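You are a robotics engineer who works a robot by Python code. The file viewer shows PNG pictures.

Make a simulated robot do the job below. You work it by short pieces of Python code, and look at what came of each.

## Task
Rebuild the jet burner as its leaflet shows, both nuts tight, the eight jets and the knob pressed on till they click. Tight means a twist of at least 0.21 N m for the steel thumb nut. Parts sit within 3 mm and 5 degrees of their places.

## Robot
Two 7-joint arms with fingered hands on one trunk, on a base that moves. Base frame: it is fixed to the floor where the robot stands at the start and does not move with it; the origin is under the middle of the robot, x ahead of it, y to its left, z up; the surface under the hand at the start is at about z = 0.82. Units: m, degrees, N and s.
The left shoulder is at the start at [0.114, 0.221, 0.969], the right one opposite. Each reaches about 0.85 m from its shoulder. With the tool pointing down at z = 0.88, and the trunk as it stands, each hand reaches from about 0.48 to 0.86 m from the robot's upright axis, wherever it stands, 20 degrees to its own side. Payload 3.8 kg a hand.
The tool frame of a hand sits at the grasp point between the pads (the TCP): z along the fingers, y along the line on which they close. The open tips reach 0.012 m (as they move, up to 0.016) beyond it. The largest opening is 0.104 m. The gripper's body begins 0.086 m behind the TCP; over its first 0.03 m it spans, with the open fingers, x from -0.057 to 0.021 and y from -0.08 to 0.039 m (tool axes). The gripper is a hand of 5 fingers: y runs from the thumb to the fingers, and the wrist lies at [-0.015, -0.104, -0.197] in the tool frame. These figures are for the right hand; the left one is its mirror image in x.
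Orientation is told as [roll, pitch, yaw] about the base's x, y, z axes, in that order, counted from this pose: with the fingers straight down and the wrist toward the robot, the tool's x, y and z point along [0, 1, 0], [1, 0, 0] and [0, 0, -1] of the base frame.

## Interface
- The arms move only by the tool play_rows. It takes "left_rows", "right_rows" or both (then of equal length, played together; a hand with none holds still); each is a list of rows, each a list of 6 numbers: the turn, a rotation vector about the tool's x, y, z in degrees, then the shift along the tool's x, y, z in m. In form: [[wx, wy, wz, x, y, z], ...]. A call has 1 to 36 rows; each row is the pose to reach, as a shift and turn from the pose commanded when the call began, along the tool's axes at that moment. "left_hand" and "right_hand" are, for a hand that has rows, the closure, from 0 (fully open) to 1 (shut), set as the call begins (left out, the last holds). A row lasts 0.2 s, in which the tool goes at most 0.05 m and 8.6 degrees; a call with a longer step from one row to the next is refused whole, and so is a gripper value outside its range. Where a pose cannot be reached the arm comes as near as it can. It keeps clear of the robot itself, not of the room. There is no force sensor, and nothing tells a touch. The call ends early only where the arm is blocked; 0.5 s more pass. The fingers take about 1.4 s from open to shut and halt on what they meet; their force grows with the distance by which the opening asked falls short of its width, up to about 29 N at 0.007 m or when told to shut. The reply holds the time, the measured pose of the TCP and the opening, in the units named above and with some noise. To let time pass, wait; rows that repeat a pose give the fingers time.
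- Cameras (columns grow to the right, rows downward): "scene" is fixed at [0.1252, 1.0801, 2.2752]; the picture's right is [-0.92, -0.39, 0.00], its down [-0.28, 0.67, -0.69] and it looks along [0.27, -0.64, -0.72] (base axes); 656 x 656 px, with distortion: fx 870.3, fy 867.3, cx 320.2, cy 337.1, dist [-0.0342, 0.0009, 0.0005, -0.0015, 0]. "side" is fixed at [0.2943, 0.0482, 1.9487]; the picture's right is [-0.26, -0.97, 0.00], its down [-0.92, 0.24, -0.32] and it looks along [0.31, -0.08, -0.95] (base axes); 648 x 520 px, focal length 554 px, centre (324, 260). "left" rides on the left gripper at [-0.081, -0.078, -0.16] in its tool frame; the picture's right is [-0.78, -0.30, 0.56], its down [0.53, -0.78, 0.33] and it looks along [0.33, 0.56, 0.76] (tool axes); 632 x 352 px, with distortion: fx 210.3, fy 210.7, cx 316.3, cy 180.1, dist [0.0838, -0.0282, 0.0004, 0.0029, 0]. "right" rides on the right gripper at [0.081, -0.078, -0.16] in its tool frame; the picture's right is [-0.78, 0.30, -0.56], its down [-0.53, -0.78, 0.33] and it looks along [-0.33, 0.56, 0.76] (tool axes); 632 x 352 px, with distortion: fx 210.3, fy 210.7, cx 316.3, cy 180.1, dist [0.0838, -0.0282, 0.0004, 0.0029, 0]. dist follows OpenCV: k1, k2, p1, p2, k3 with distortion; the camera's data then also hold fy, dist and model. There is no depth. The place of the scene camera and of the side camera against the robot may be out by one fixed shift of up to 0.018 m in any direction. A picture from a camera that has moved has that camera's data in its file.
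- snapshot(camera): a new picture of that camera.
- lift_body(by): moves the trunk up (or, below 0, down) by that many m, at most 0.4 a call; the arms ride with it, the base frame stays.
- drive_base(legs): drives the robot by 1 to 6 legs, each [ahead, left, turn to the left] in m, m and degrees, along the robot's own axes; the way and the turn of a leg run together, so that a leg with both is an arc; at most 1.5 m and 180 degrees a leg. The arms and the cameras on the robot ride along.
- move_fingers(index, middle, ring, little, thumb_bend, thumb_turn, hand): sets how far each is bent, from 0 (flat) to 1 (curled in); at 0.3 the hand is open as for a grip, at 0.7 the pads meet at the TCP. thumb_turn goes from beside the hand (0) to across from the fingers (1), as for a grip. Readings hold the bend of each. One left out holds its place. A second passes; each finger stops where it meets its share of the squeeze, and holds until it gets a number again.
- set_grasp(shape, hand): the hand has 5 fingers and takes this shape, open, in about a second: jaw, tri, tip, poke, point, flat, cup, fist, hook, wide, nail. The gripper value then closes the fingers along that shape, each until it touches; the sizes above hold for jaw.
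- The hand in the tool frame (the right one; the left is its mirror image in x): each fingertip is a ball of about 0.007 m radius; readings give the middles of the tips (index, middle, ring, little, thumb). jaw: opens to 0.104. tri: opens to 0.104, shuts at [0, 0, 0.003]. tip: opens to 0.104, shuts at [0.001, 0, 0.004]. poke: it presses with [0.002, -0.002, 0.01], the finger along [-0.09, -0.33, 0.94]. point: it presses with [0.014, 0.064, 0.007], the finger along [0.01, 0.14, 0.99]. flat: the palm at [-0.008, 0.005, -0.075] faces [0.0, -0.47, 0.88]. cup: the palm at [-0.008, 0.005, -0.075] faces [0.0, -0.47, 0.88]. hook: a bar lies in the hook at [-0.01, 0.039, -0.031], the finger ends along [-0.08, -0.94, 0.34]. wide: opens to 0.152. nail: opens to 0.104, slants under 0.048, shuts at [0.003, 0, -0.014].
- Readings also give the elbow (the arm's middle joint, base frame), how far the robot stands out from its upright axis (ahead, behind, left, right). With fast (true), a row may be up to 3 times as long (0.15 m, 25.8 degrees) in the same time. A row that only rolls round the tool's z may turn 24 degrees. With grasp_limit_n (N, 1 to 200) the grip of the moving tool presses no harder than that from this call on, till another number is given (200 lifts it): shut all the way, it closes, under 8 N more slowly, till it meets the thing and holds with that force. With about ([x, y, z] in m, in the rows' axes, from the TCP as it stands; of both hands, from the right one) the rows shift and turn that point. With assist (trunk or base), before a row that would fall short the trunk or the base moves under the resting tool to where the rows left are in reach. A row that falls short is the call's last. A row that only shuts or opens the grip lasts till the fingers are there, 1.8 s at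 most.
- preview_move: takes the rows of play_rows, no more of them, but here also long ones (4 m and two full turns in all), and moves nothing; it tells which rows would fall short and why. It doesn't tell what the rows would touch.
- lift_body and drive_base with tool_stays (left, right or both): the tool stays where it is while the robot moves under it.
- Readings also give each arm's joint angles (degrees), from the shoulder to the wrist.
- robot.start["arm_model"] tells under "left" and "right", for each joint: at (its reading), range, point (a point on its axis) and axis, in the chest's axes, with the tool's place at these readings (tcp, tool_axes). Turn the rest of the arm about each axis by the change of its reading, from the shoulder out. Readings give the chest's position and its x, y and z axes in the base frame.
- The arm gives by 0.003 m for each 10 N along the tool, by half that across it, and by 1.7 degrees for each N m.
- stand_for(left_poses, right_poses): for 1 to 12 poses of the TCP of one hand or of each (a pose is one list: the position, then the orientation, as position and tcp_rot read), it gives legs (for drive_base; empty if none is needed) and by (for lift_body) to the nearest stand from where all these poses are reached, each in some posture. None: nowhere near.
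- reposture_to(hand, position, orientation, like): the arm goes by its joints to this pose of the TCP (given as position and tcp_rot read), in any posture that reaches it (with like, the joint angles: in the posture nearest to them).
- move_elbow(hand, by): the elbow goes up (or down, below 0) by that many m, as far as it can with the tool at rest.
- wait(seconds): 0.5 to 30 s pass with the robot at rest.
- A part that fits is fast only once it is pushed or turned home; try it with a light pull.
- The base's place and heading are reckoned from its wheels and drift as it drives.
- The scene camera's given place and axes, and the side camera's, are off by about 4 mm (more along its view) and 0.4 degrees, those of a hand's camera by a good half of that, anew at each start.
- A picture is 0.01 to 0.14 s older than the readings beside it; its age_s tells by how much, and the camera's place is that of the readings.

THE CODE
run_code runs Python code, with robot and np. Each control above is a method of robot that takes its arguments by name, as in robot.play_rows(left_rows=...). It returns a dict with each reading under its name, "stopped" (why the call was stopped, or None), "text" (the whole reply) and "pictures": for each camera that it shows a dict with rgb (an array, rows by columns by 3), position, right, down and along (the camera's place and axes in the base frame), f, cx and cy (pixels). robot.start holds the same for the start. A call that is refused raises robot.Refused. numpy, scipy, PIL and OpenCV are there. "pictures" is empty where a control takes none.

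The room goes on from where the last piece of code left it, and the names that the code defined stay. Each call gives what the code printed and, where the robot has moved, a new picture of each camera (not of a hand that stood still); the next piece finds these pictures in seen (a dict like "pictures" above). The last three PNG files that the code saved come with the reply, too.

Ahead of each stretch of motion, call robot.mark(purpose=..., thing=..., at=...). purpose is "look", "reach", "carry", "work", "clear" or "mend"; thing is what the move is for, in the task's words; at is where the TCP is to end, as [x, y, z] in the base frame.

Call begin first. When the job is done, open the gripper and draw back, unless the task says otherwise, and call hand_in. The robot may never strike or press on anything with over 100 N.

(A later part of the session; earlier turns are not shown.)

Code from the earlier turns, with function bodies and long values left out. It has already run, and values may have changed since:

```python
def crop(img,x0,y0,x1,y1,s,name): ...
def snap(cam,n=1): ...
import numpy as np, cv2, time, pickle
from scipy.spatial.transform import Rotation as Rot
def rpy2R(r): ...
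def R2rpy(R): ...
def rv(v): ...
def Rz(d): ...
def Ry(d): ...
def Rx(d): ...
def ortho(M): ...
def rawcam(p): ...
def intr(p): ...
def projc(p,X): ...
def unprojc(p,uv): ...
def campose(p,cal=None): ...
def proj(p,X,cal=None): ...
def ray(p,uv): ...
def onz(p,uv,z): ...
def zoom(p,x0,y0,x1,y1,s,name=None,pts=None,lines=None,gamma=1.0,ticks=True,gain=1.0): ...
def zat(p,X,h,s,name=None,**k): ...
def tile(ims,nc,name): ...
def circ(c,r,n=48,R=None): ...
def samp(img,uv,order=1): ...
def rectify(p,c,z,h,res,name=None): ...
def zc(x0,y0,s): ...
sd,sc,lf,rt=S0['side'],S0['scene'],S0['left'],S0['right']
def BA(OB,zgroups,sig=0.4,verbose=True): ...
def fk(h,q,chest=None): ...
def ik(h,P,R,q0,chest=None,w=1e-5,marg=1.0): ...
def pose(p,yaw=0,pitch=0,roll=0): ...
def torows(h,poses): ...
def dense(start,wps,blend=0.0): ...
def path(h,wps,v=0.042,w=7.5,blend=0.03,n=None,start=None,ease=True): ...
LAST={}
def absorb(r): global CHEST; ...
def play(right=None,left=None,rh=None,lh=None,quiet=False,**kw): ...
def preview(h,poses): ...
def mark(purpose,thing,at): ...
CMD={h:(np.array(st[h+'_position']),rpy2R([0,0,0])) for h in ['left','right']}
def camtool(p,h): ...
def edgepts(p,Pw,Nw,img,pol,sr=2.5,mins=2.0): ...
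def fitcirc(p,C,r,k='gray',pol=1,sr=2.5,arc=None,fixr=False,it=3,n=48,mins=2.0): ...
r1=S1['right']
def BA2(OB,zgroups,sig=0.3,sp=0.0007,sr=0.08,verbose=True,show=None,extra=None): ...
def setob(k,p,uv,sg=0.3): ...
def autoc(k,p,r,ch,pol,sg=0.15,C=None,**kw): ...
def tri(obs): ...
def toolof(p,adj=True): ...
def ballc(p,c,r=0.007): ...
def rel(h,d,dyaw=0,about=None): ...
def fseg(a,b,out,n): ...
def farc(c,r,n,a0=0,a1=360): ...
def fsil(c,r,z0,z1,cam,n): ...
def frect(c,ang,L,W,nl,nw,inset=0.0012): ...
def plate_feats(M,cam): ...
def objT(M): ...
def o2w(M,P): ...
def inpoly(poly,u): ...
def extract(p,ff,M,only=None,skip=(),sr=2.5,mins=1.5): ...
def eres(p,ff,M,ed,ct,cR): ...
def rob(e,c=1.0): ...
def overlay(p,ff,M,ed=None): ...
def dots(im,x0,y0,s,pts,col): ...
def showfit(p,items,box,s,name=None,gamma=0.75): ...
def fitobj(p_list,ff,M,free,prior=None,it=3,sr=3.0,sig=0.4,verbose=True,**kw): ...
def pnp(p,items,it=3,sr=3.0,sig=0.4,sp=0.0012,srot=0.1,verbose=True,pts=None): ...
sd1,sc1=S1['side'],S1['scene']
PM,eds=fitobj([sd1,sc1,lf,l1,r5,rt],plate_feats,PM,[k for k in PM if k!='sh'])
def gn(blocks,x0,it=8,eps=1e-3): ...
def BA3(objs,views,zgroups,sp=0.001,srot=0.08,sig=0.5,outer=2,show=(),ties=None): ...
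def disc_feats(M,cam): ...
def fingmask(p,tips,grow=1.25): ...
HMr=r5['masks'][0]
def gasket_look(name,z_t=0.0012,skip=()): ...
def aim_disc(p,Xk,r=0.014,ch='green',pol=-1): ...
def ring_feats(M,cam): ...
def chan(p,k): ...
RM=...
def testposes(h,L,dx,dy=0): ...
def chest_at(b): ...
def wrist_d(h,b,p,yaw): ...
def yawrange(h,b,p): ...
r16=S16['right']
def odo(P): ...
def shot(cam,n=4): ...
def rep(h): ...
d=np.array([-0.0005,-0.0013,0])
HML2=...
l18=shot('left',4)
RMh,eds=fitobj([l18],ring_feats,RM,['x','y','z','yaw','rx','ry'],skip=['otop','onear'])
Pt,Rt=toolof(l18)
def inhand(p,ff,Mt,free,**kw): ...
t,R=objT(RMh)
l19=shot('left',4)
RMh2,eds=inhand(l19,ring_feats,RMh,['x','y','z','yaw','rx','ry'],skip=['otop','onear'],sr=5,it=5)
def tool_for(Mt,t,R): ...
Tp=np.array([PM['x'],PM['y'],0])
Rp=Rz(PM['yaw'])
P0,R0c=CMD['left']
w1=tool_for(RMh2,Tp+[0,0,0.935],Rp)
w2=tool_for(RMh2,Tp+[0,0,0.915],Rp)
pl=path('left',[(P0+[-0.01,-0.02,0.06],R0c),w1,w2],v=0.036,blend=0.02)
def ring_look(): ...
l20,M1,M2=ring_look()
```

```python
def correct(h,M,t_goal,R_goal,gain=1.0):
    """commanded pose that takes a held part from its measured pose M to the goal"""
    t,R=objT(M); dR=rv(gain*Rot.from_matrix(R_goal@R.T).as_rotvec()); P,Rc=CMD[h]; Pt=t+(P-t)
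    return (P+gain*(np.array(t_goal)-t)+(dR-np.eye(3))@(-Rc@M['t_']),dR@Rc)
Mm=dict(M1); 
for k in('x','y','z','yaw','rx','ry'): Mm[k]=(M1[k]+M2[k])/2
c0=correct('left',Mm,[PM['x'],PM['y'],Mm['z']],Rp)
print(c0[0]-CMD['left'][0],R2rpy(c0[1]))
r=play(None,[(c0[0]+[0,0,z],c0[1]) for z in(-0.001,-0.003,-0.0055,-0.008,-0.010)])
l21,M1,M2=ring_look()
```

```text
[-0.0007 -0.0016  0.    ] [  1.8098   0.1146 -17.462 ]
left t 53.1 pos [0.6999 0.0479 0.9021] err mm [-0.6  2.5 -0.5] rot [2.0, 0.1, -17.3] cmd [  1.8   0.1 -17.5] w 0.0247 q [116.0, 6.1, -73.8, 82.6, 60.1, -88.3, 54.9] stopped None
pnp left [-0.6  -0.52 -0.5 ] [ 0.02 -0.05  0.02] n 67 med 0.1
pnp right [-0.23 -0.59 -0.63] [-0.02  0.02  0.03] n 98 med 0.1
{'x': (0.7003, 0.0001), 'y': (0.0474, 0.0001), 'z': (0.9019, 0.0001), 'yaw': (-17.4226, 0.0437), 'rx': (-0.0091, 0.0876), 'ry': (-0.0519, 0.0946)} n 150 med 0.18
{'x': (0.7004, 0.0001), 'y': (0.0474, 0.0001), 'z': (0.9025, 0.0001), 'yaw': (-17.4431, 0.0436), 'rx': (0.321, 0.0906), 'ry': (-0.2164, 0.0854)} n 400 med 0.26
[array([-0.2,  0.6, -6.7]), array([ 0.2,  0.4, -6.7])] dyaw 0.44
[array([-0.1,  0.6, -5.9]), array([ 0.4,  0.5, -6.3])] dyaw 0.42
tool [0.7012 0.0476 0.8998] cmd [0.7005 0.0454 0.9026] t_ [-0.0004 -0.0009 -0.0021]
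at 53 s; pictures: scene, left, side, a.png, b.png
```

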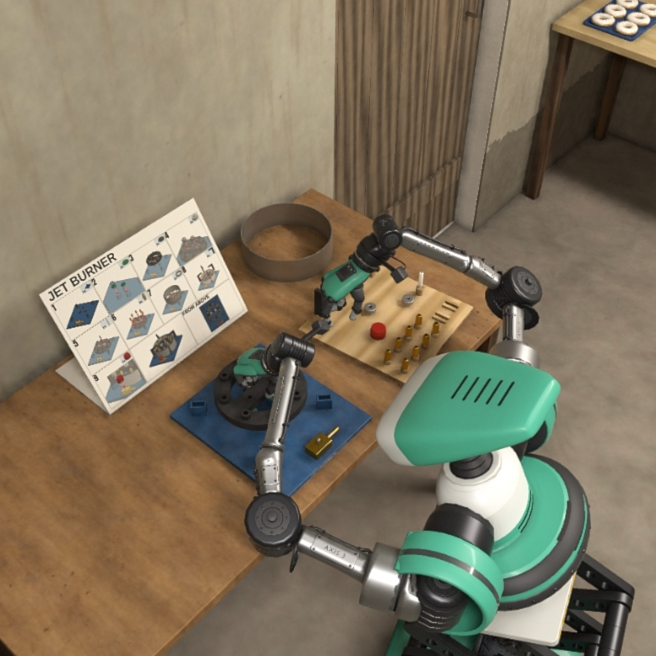

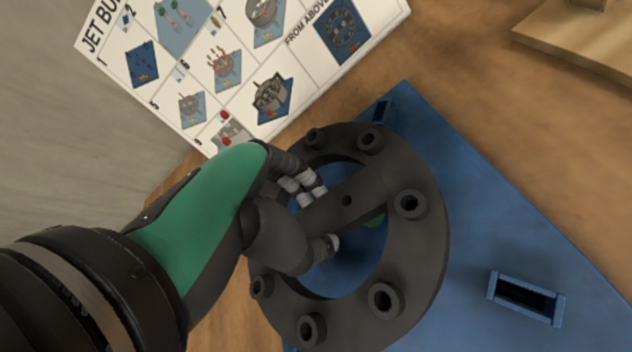

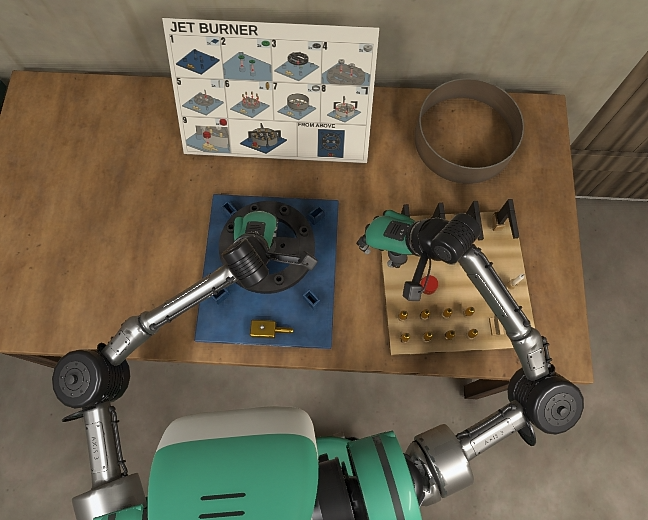

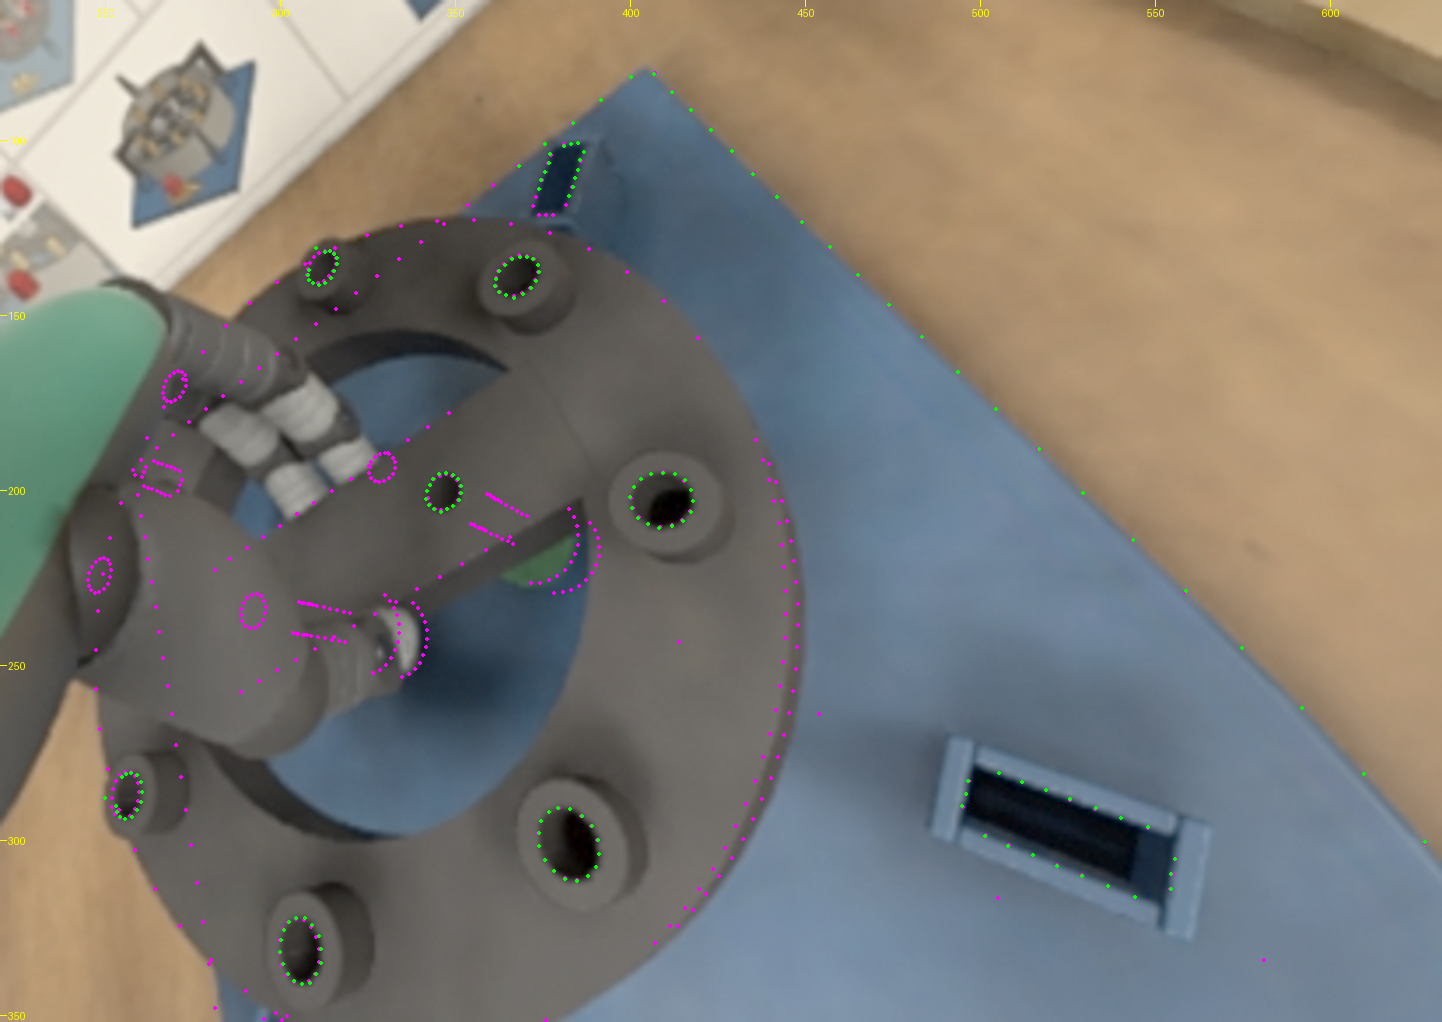

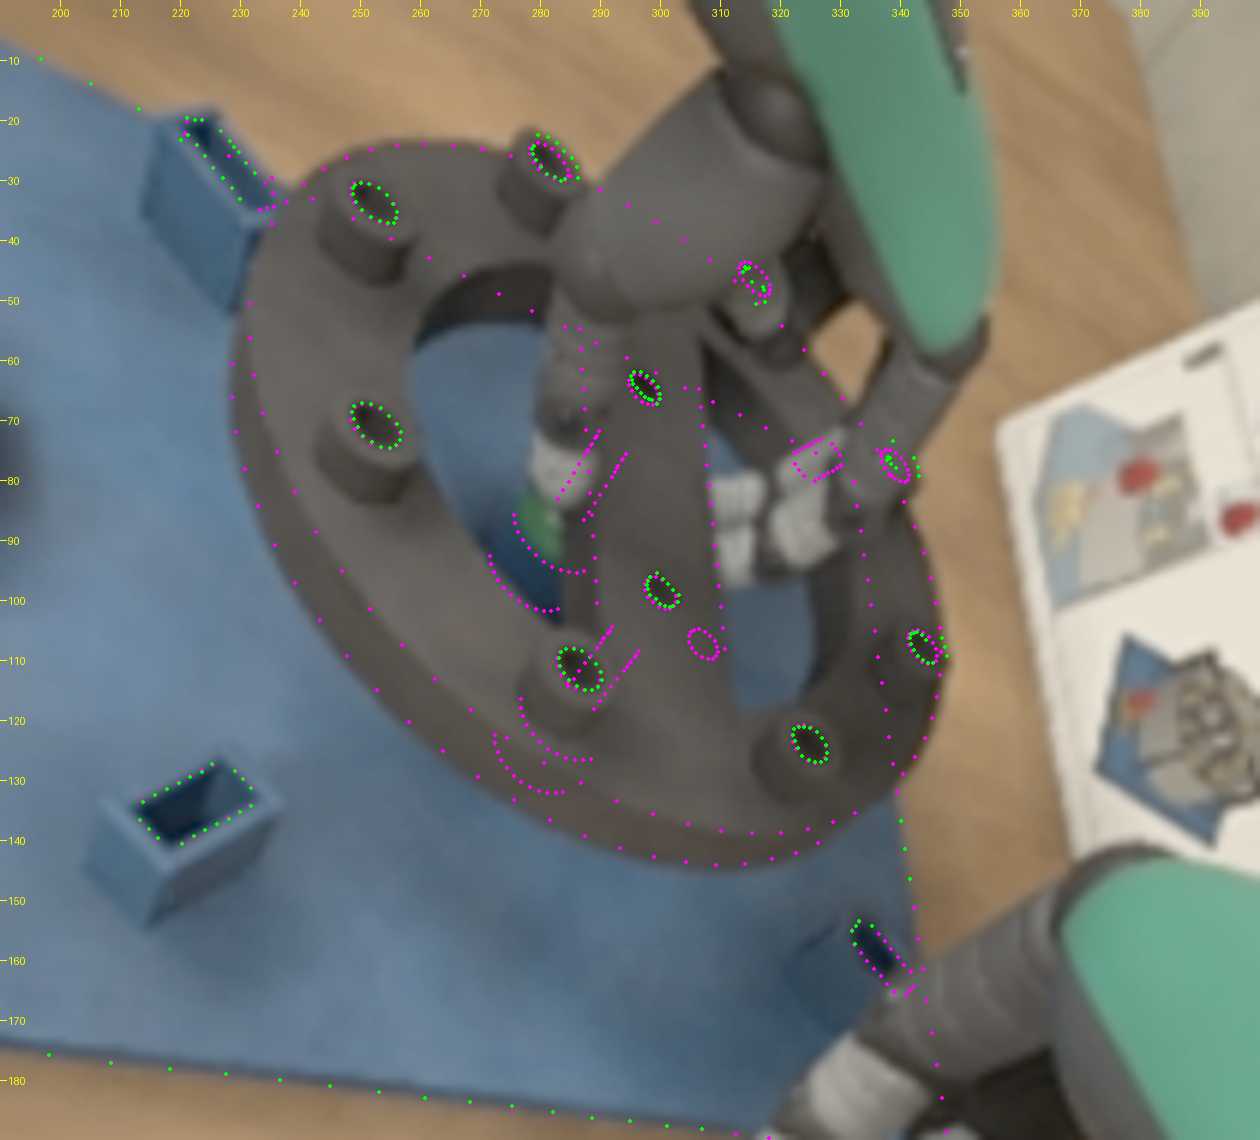

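```python
d=np.array([0,-0.0003,0])
r=play(None,[rel('left',d+[0,0,z],dyaw=-0.25) for z in(-0.004,-0.011,-0.018,-0.025,-0.030,-0.0325)])
l22,M1,M2=ring_look()
```

```text
left t 54.7 pos [0.7005 0.0462 0.8717] err mm [0.  1.1 1.6] rot [1.9, 0.1, -17.8] cmd [  1.8   0.1 -17.7] w 0.0247 q [114.3, 7.3, -76.2, 84.8, 58.9, -85.9, 56.4] stopped None
pnp left [-0.23  0.61  0.29] [ 0.05 -0.14  0.02] n 75 med 0.1
pnp right [-0.57 -0.27 -0.94] [-0.05 -0.02  0.05] n 116 med 0.1
{'x': (0.7001, 0.0001), 'y': (0.0465, 0.0001), 'z': (0.873, 0.0001), 'yaw': (-17.9518, 0.0451), 'rx': (-0.0683, 0.0882), 'ry': (0.0946, 0.1016)} n 136 med 0.18
{'x': (0.7002, 0.0001), 'y': (0.0466, 0.0001), 'z': (0.8727, 0.0001), 'yaw': (-17.9309, 0.0406), 'rx': (0.0796, 0.0757), 'ry': (-0.0117, 0.0802)} n 349 med 0.19
[array([ -0.2,  -0.5, -35.7]), array([ -0.3,  -0.4, -35.6])] dyaw -0.09
[array([ -0.1,  -0.2, -35.8]), array([ -0.1,  -0.2, -35.9])] dyaw -0.07
tool [0.7011 0.0467 0.8705] cmd [0.7005 0.0451 0.8701] t_ [-0.0005 -0.0009 -0.0025]
at 55 s; pictures: scene, left, side, a.png, b.png
```

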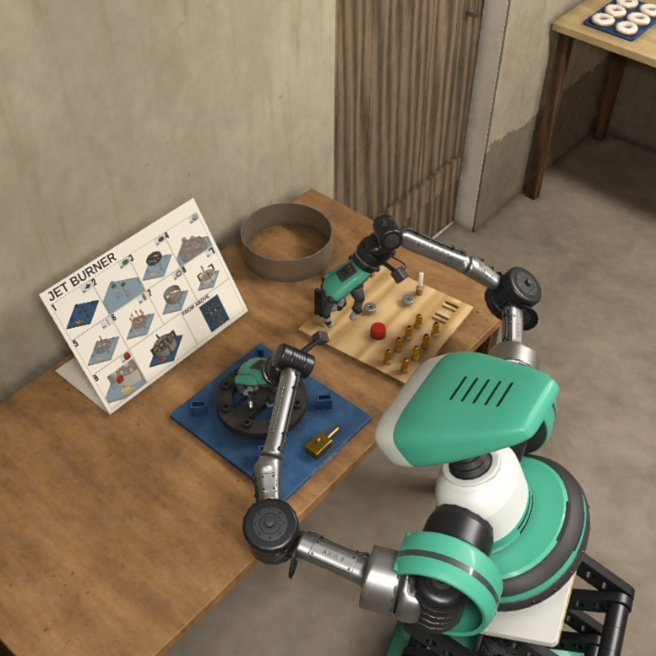

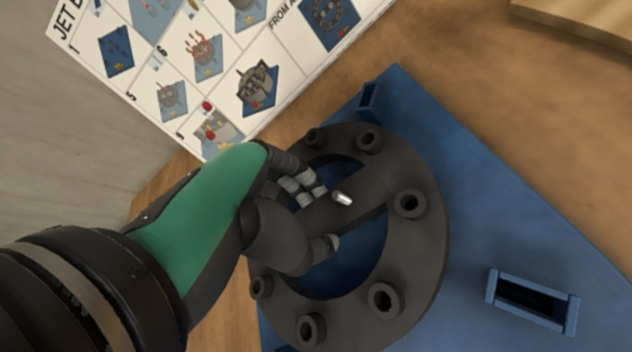

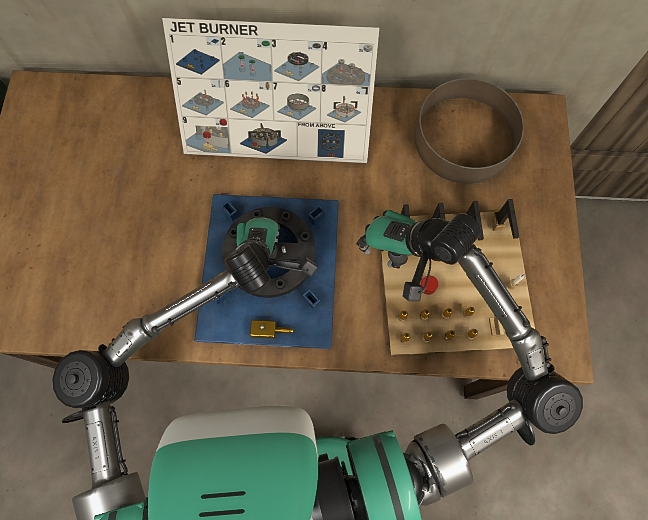

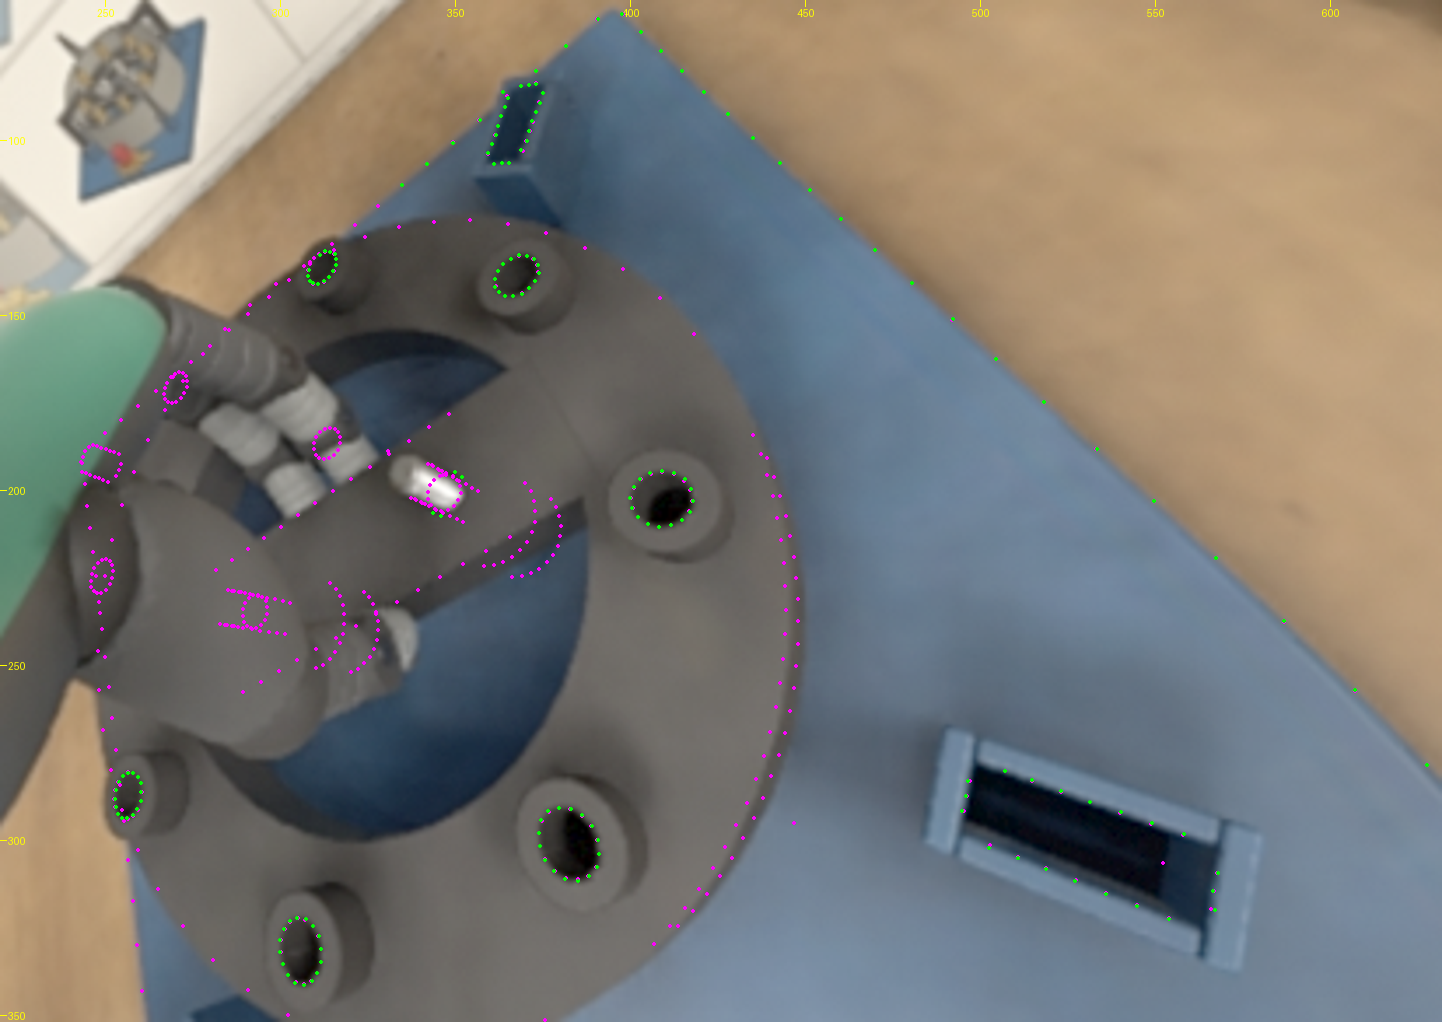

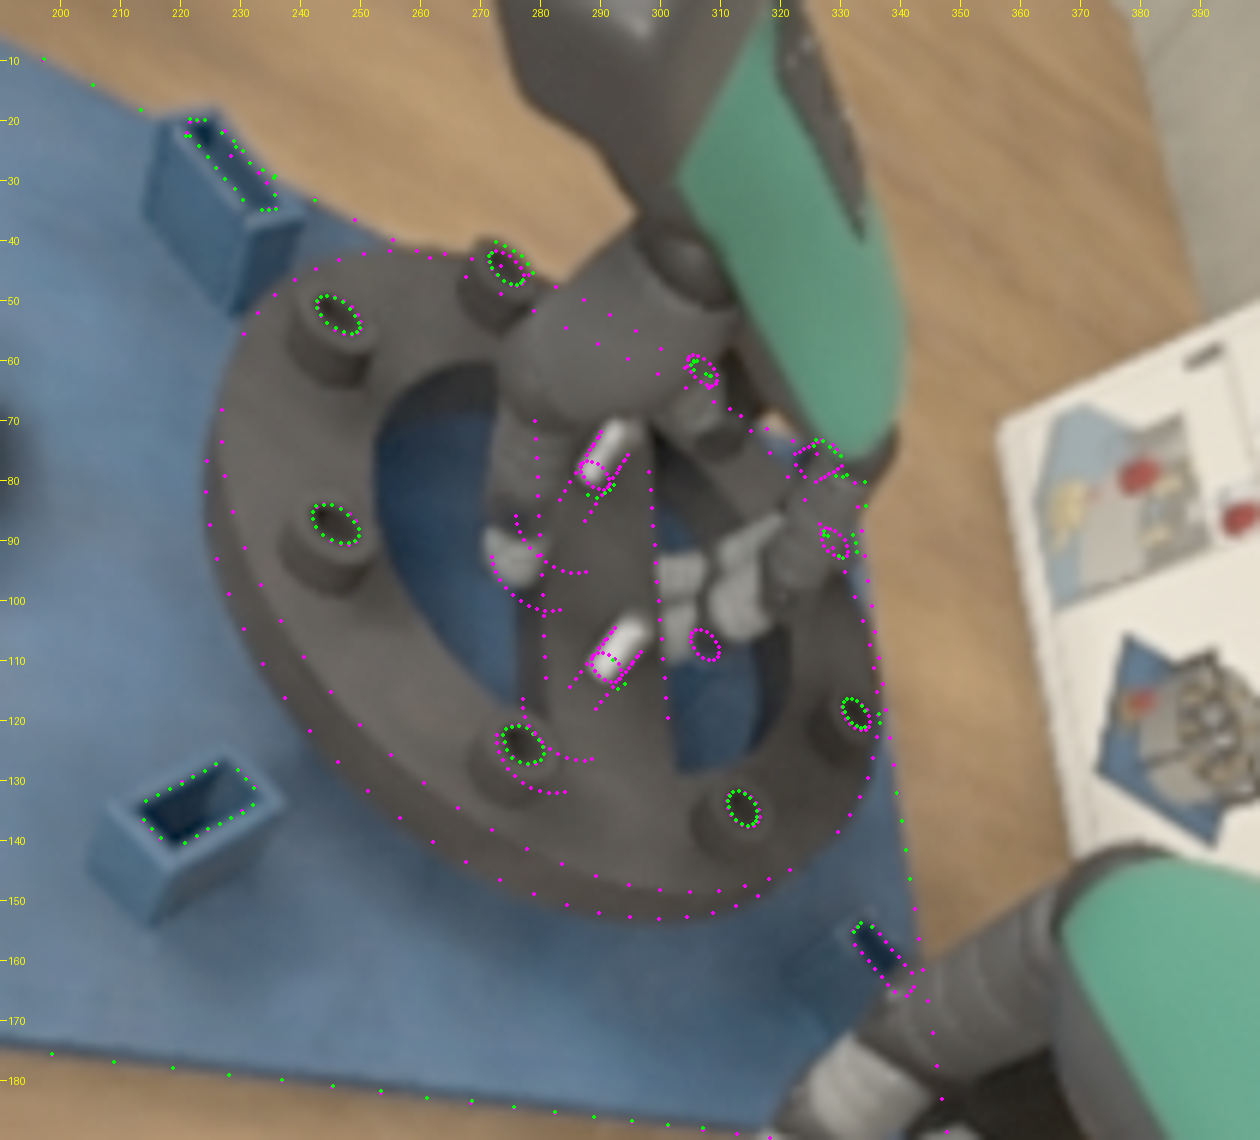

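```python
r=play(None,[rel('left',[0,0.0005,z]) for z in(-0.002,-0.0035)])
l23,M1,M2=ring_look()
mark('clear','burner ring',CMD['left'][0]+[0,0,0.06])
r=play(None,[CMD['left']],lh=0.58)
l24,M1,M2=ring_look()
```

```text
left t 55.2 pos [0.7003 0.0462 0.8713] err mm [-0.2  0.6  4.7] rot [1.9, 0.0, -17.8] cmd [  1.8   0.1 -17.7] w 0.0248 q [114.1, 7.3, -76.3, 84.9, 58.7, -85.8, 56.5] stopped None
pnp left [-0.21  0.27  0.04] [ 0.04 -0.06 -0.  ] n 75 med 0.1
pnp right [ 0.87 -0.22  0.12] [-0.   -0.09  0.06] n 113 med 0.11
{'x': (0.6999, 0.0001), 'y': (0.0466, 0.0001), 'z': (0.8723, 0.0001), 'yaw': (-17.9212, 0.0465), 'rx': (-0.1759, 0.0878), 'ry': (-0.1237, 0.1029)} n 137 med 0.18
{'x': (0.7, 0.0001), 'y': (0.0467, 0.0001), 'z': (0.8723, 0.0001), 'yaw': (-17.9183, 0.0426), 'rx': (-0.0909, 0.0794), 'ry': (-0.0459, 0.0817)} n 345 med 0.2
[array([ -0.3,  -0.4, -36.4]), array([ -0.4,  -0.4, -36.2])] dyaw -0.06
[array([ -0.3,  -0.3, -36.4]), array([ -0.3,  -0.2, -36.3])] dyaw -0.06
tool [0.7007 0.0469 0.8697] cmd [0.7005 0.0456 0.8666] t_ [-0.0004 -0.0007 -0.0026]
left t 57.5 pos [0.7005 0.0478 0.8668] err mm [0.  2.2 0.2] rot [2.0, 0.1, -17.6] cmd [  1.8   0.1 -17.7] w 0.0427 q [113.7, 7.3, -76.6, 84.9, 58.3, -85.5, 56.6] stopped None
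pnp left [ 0.12 -1.15  0.35] [ 0.05 -0.03  0.02] n 76 med 0.1
pnp right [-1.17  0.82 -1.1 ] [-0.05  0.07  0.1 ] n 118 med 0.11
{'x': (0.6998, 0.0001), 'y': (0.0464, 0.0001), 'z': (0.8727, 0.0001), 'yaw': (-17.9733, 0.0453), 'rx': (-0.0876, 0.0877), 'ry': (-0.0226, 0.0966)} n 141 med 0.19
{'x': (0.6999, 0.0001), 'y': (0.0466, 0.0001), 'z': (0.8726, 0.0001), 'yaw': (-17.9729, 0.0414), 'rx': (0.019, 0.0795), 'ry': (-0.0995, 0.0799)} n 346 med 0.19
[array([ -0.4,  -0.5, -35.9]), array([ -0.5,  -0.5, -35.8])] dyaw -0.11
[array([ -0.3,  -0.4, -36. ]), array([ -0.4,  -0.3, -36. ])] dyaw -0.11
tool [0.7007 0.0472 0.8657] cmd [0.7005 0.0456 0.8666] t_ [-0.0007 -0.0006 -0.0071]
at 57 s; pictures: scene, left, side, a.png, b.png
```

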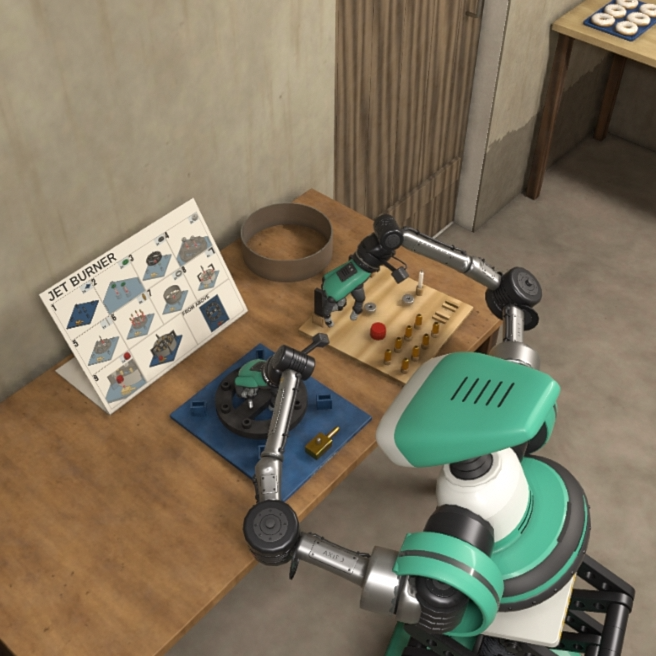

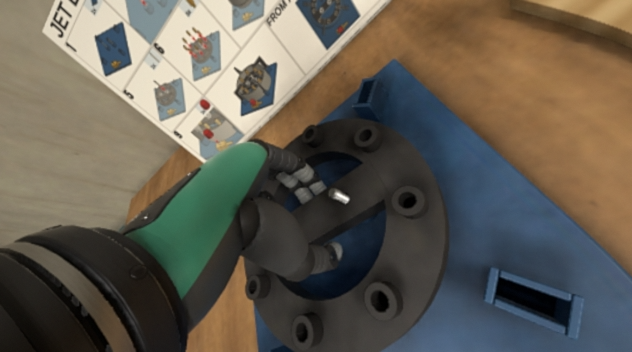

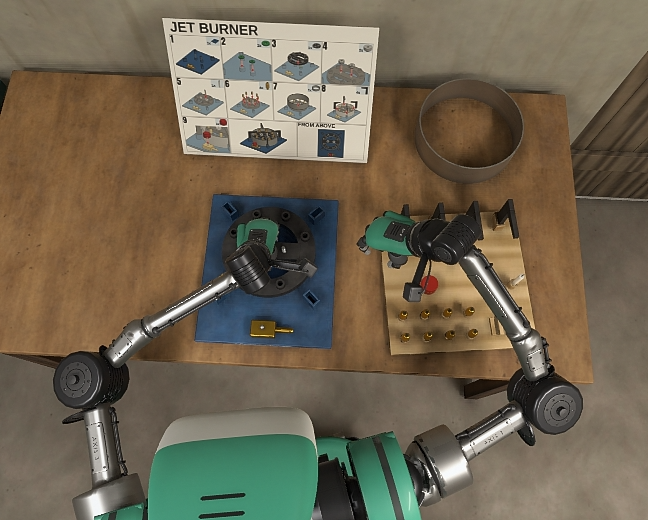

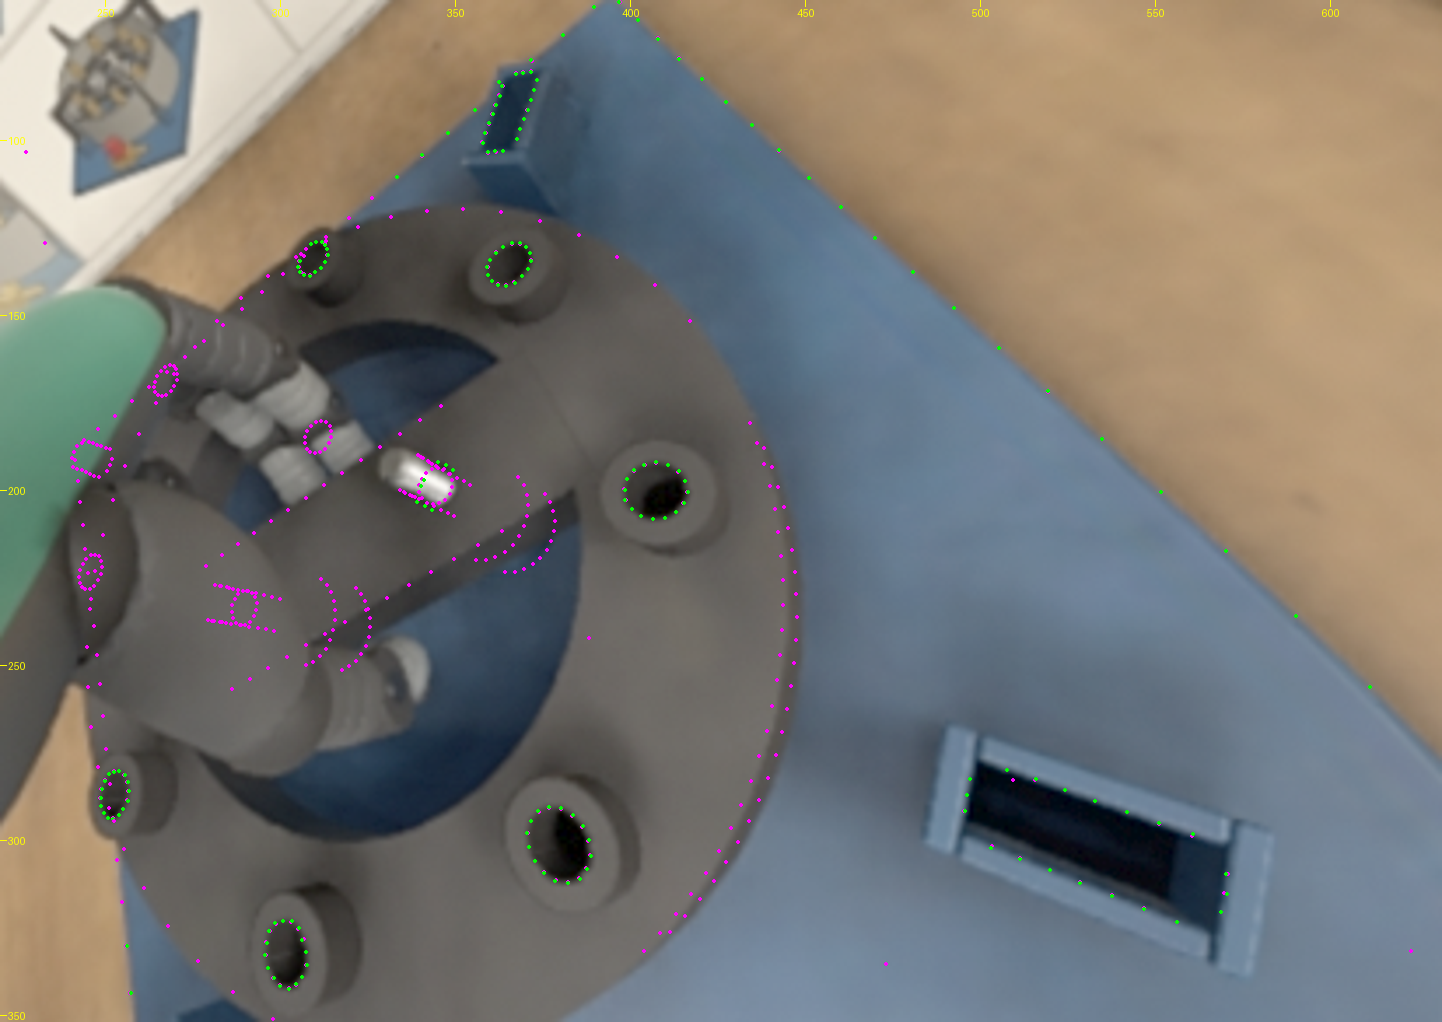

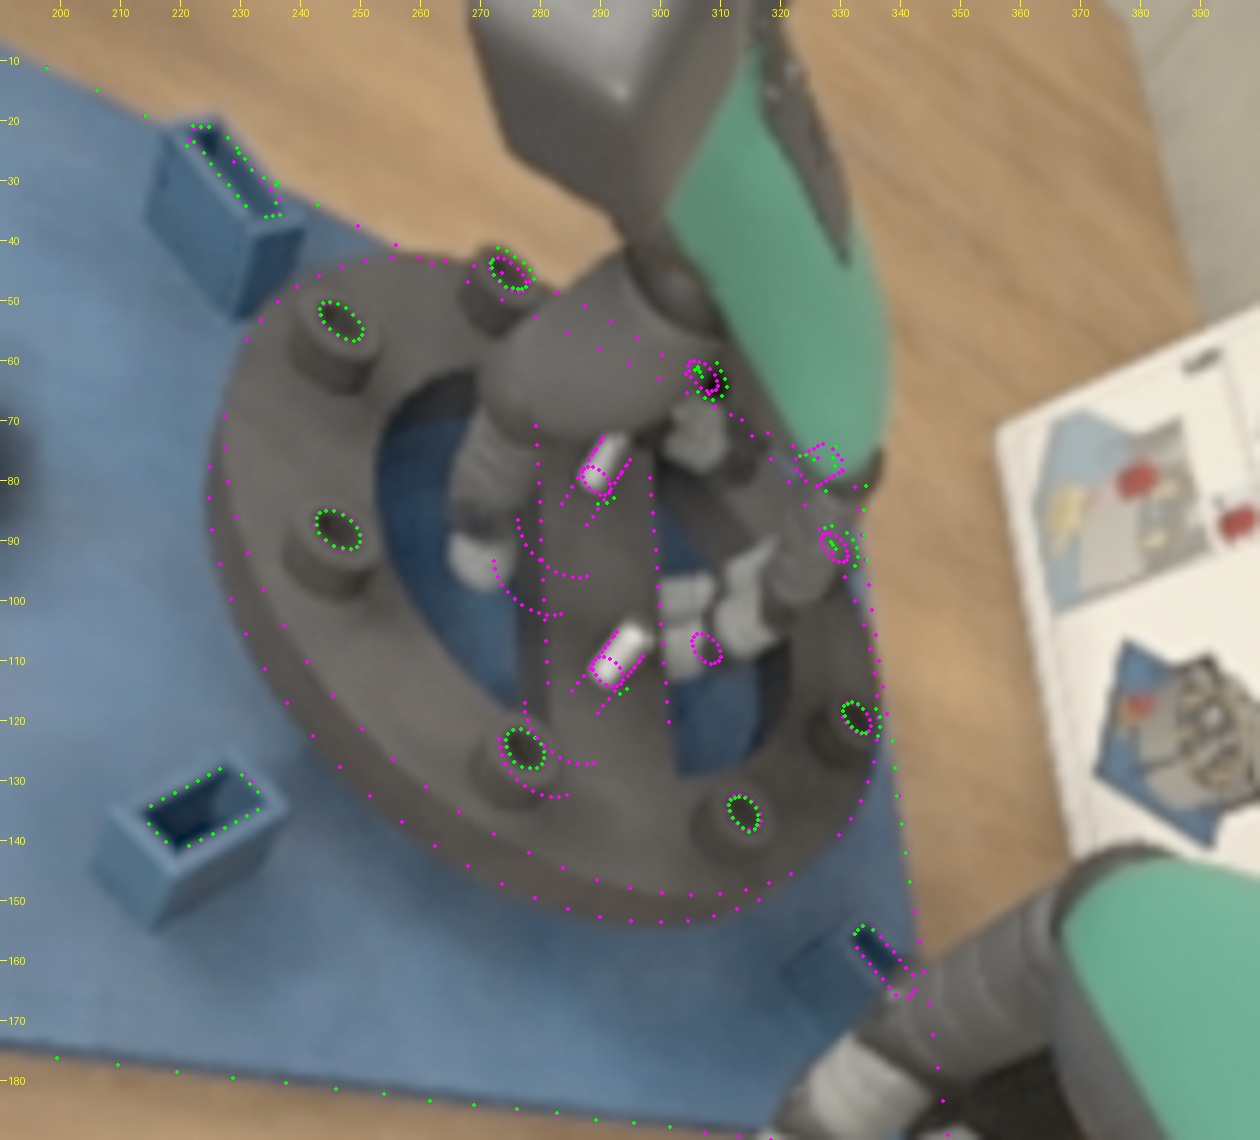

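```python
RM=dict(RM,x=M2['x'],y=M2['y'],z=0.8725,yaw=M2['yaw'],rx=0,ry=0)
tile([zoom(sc1,305,232,405,332,7,gamma=0.7),zoom(sd1,390,192,530,272,6,gamma=0.7),zoom(r1,220,0,400,140,5,gamma=0.7),zoom(rt,215,115,355,255,5,gamma=0.7)],2,'a.png')
tile([zoom(lf,500,0,632,110,6,gamma=0.7),zoom(r16,320,250,430,352,6,gamma=0.7)],2,'b.png')
```

```text
at 57 s; pictures: a.png, b.png
```

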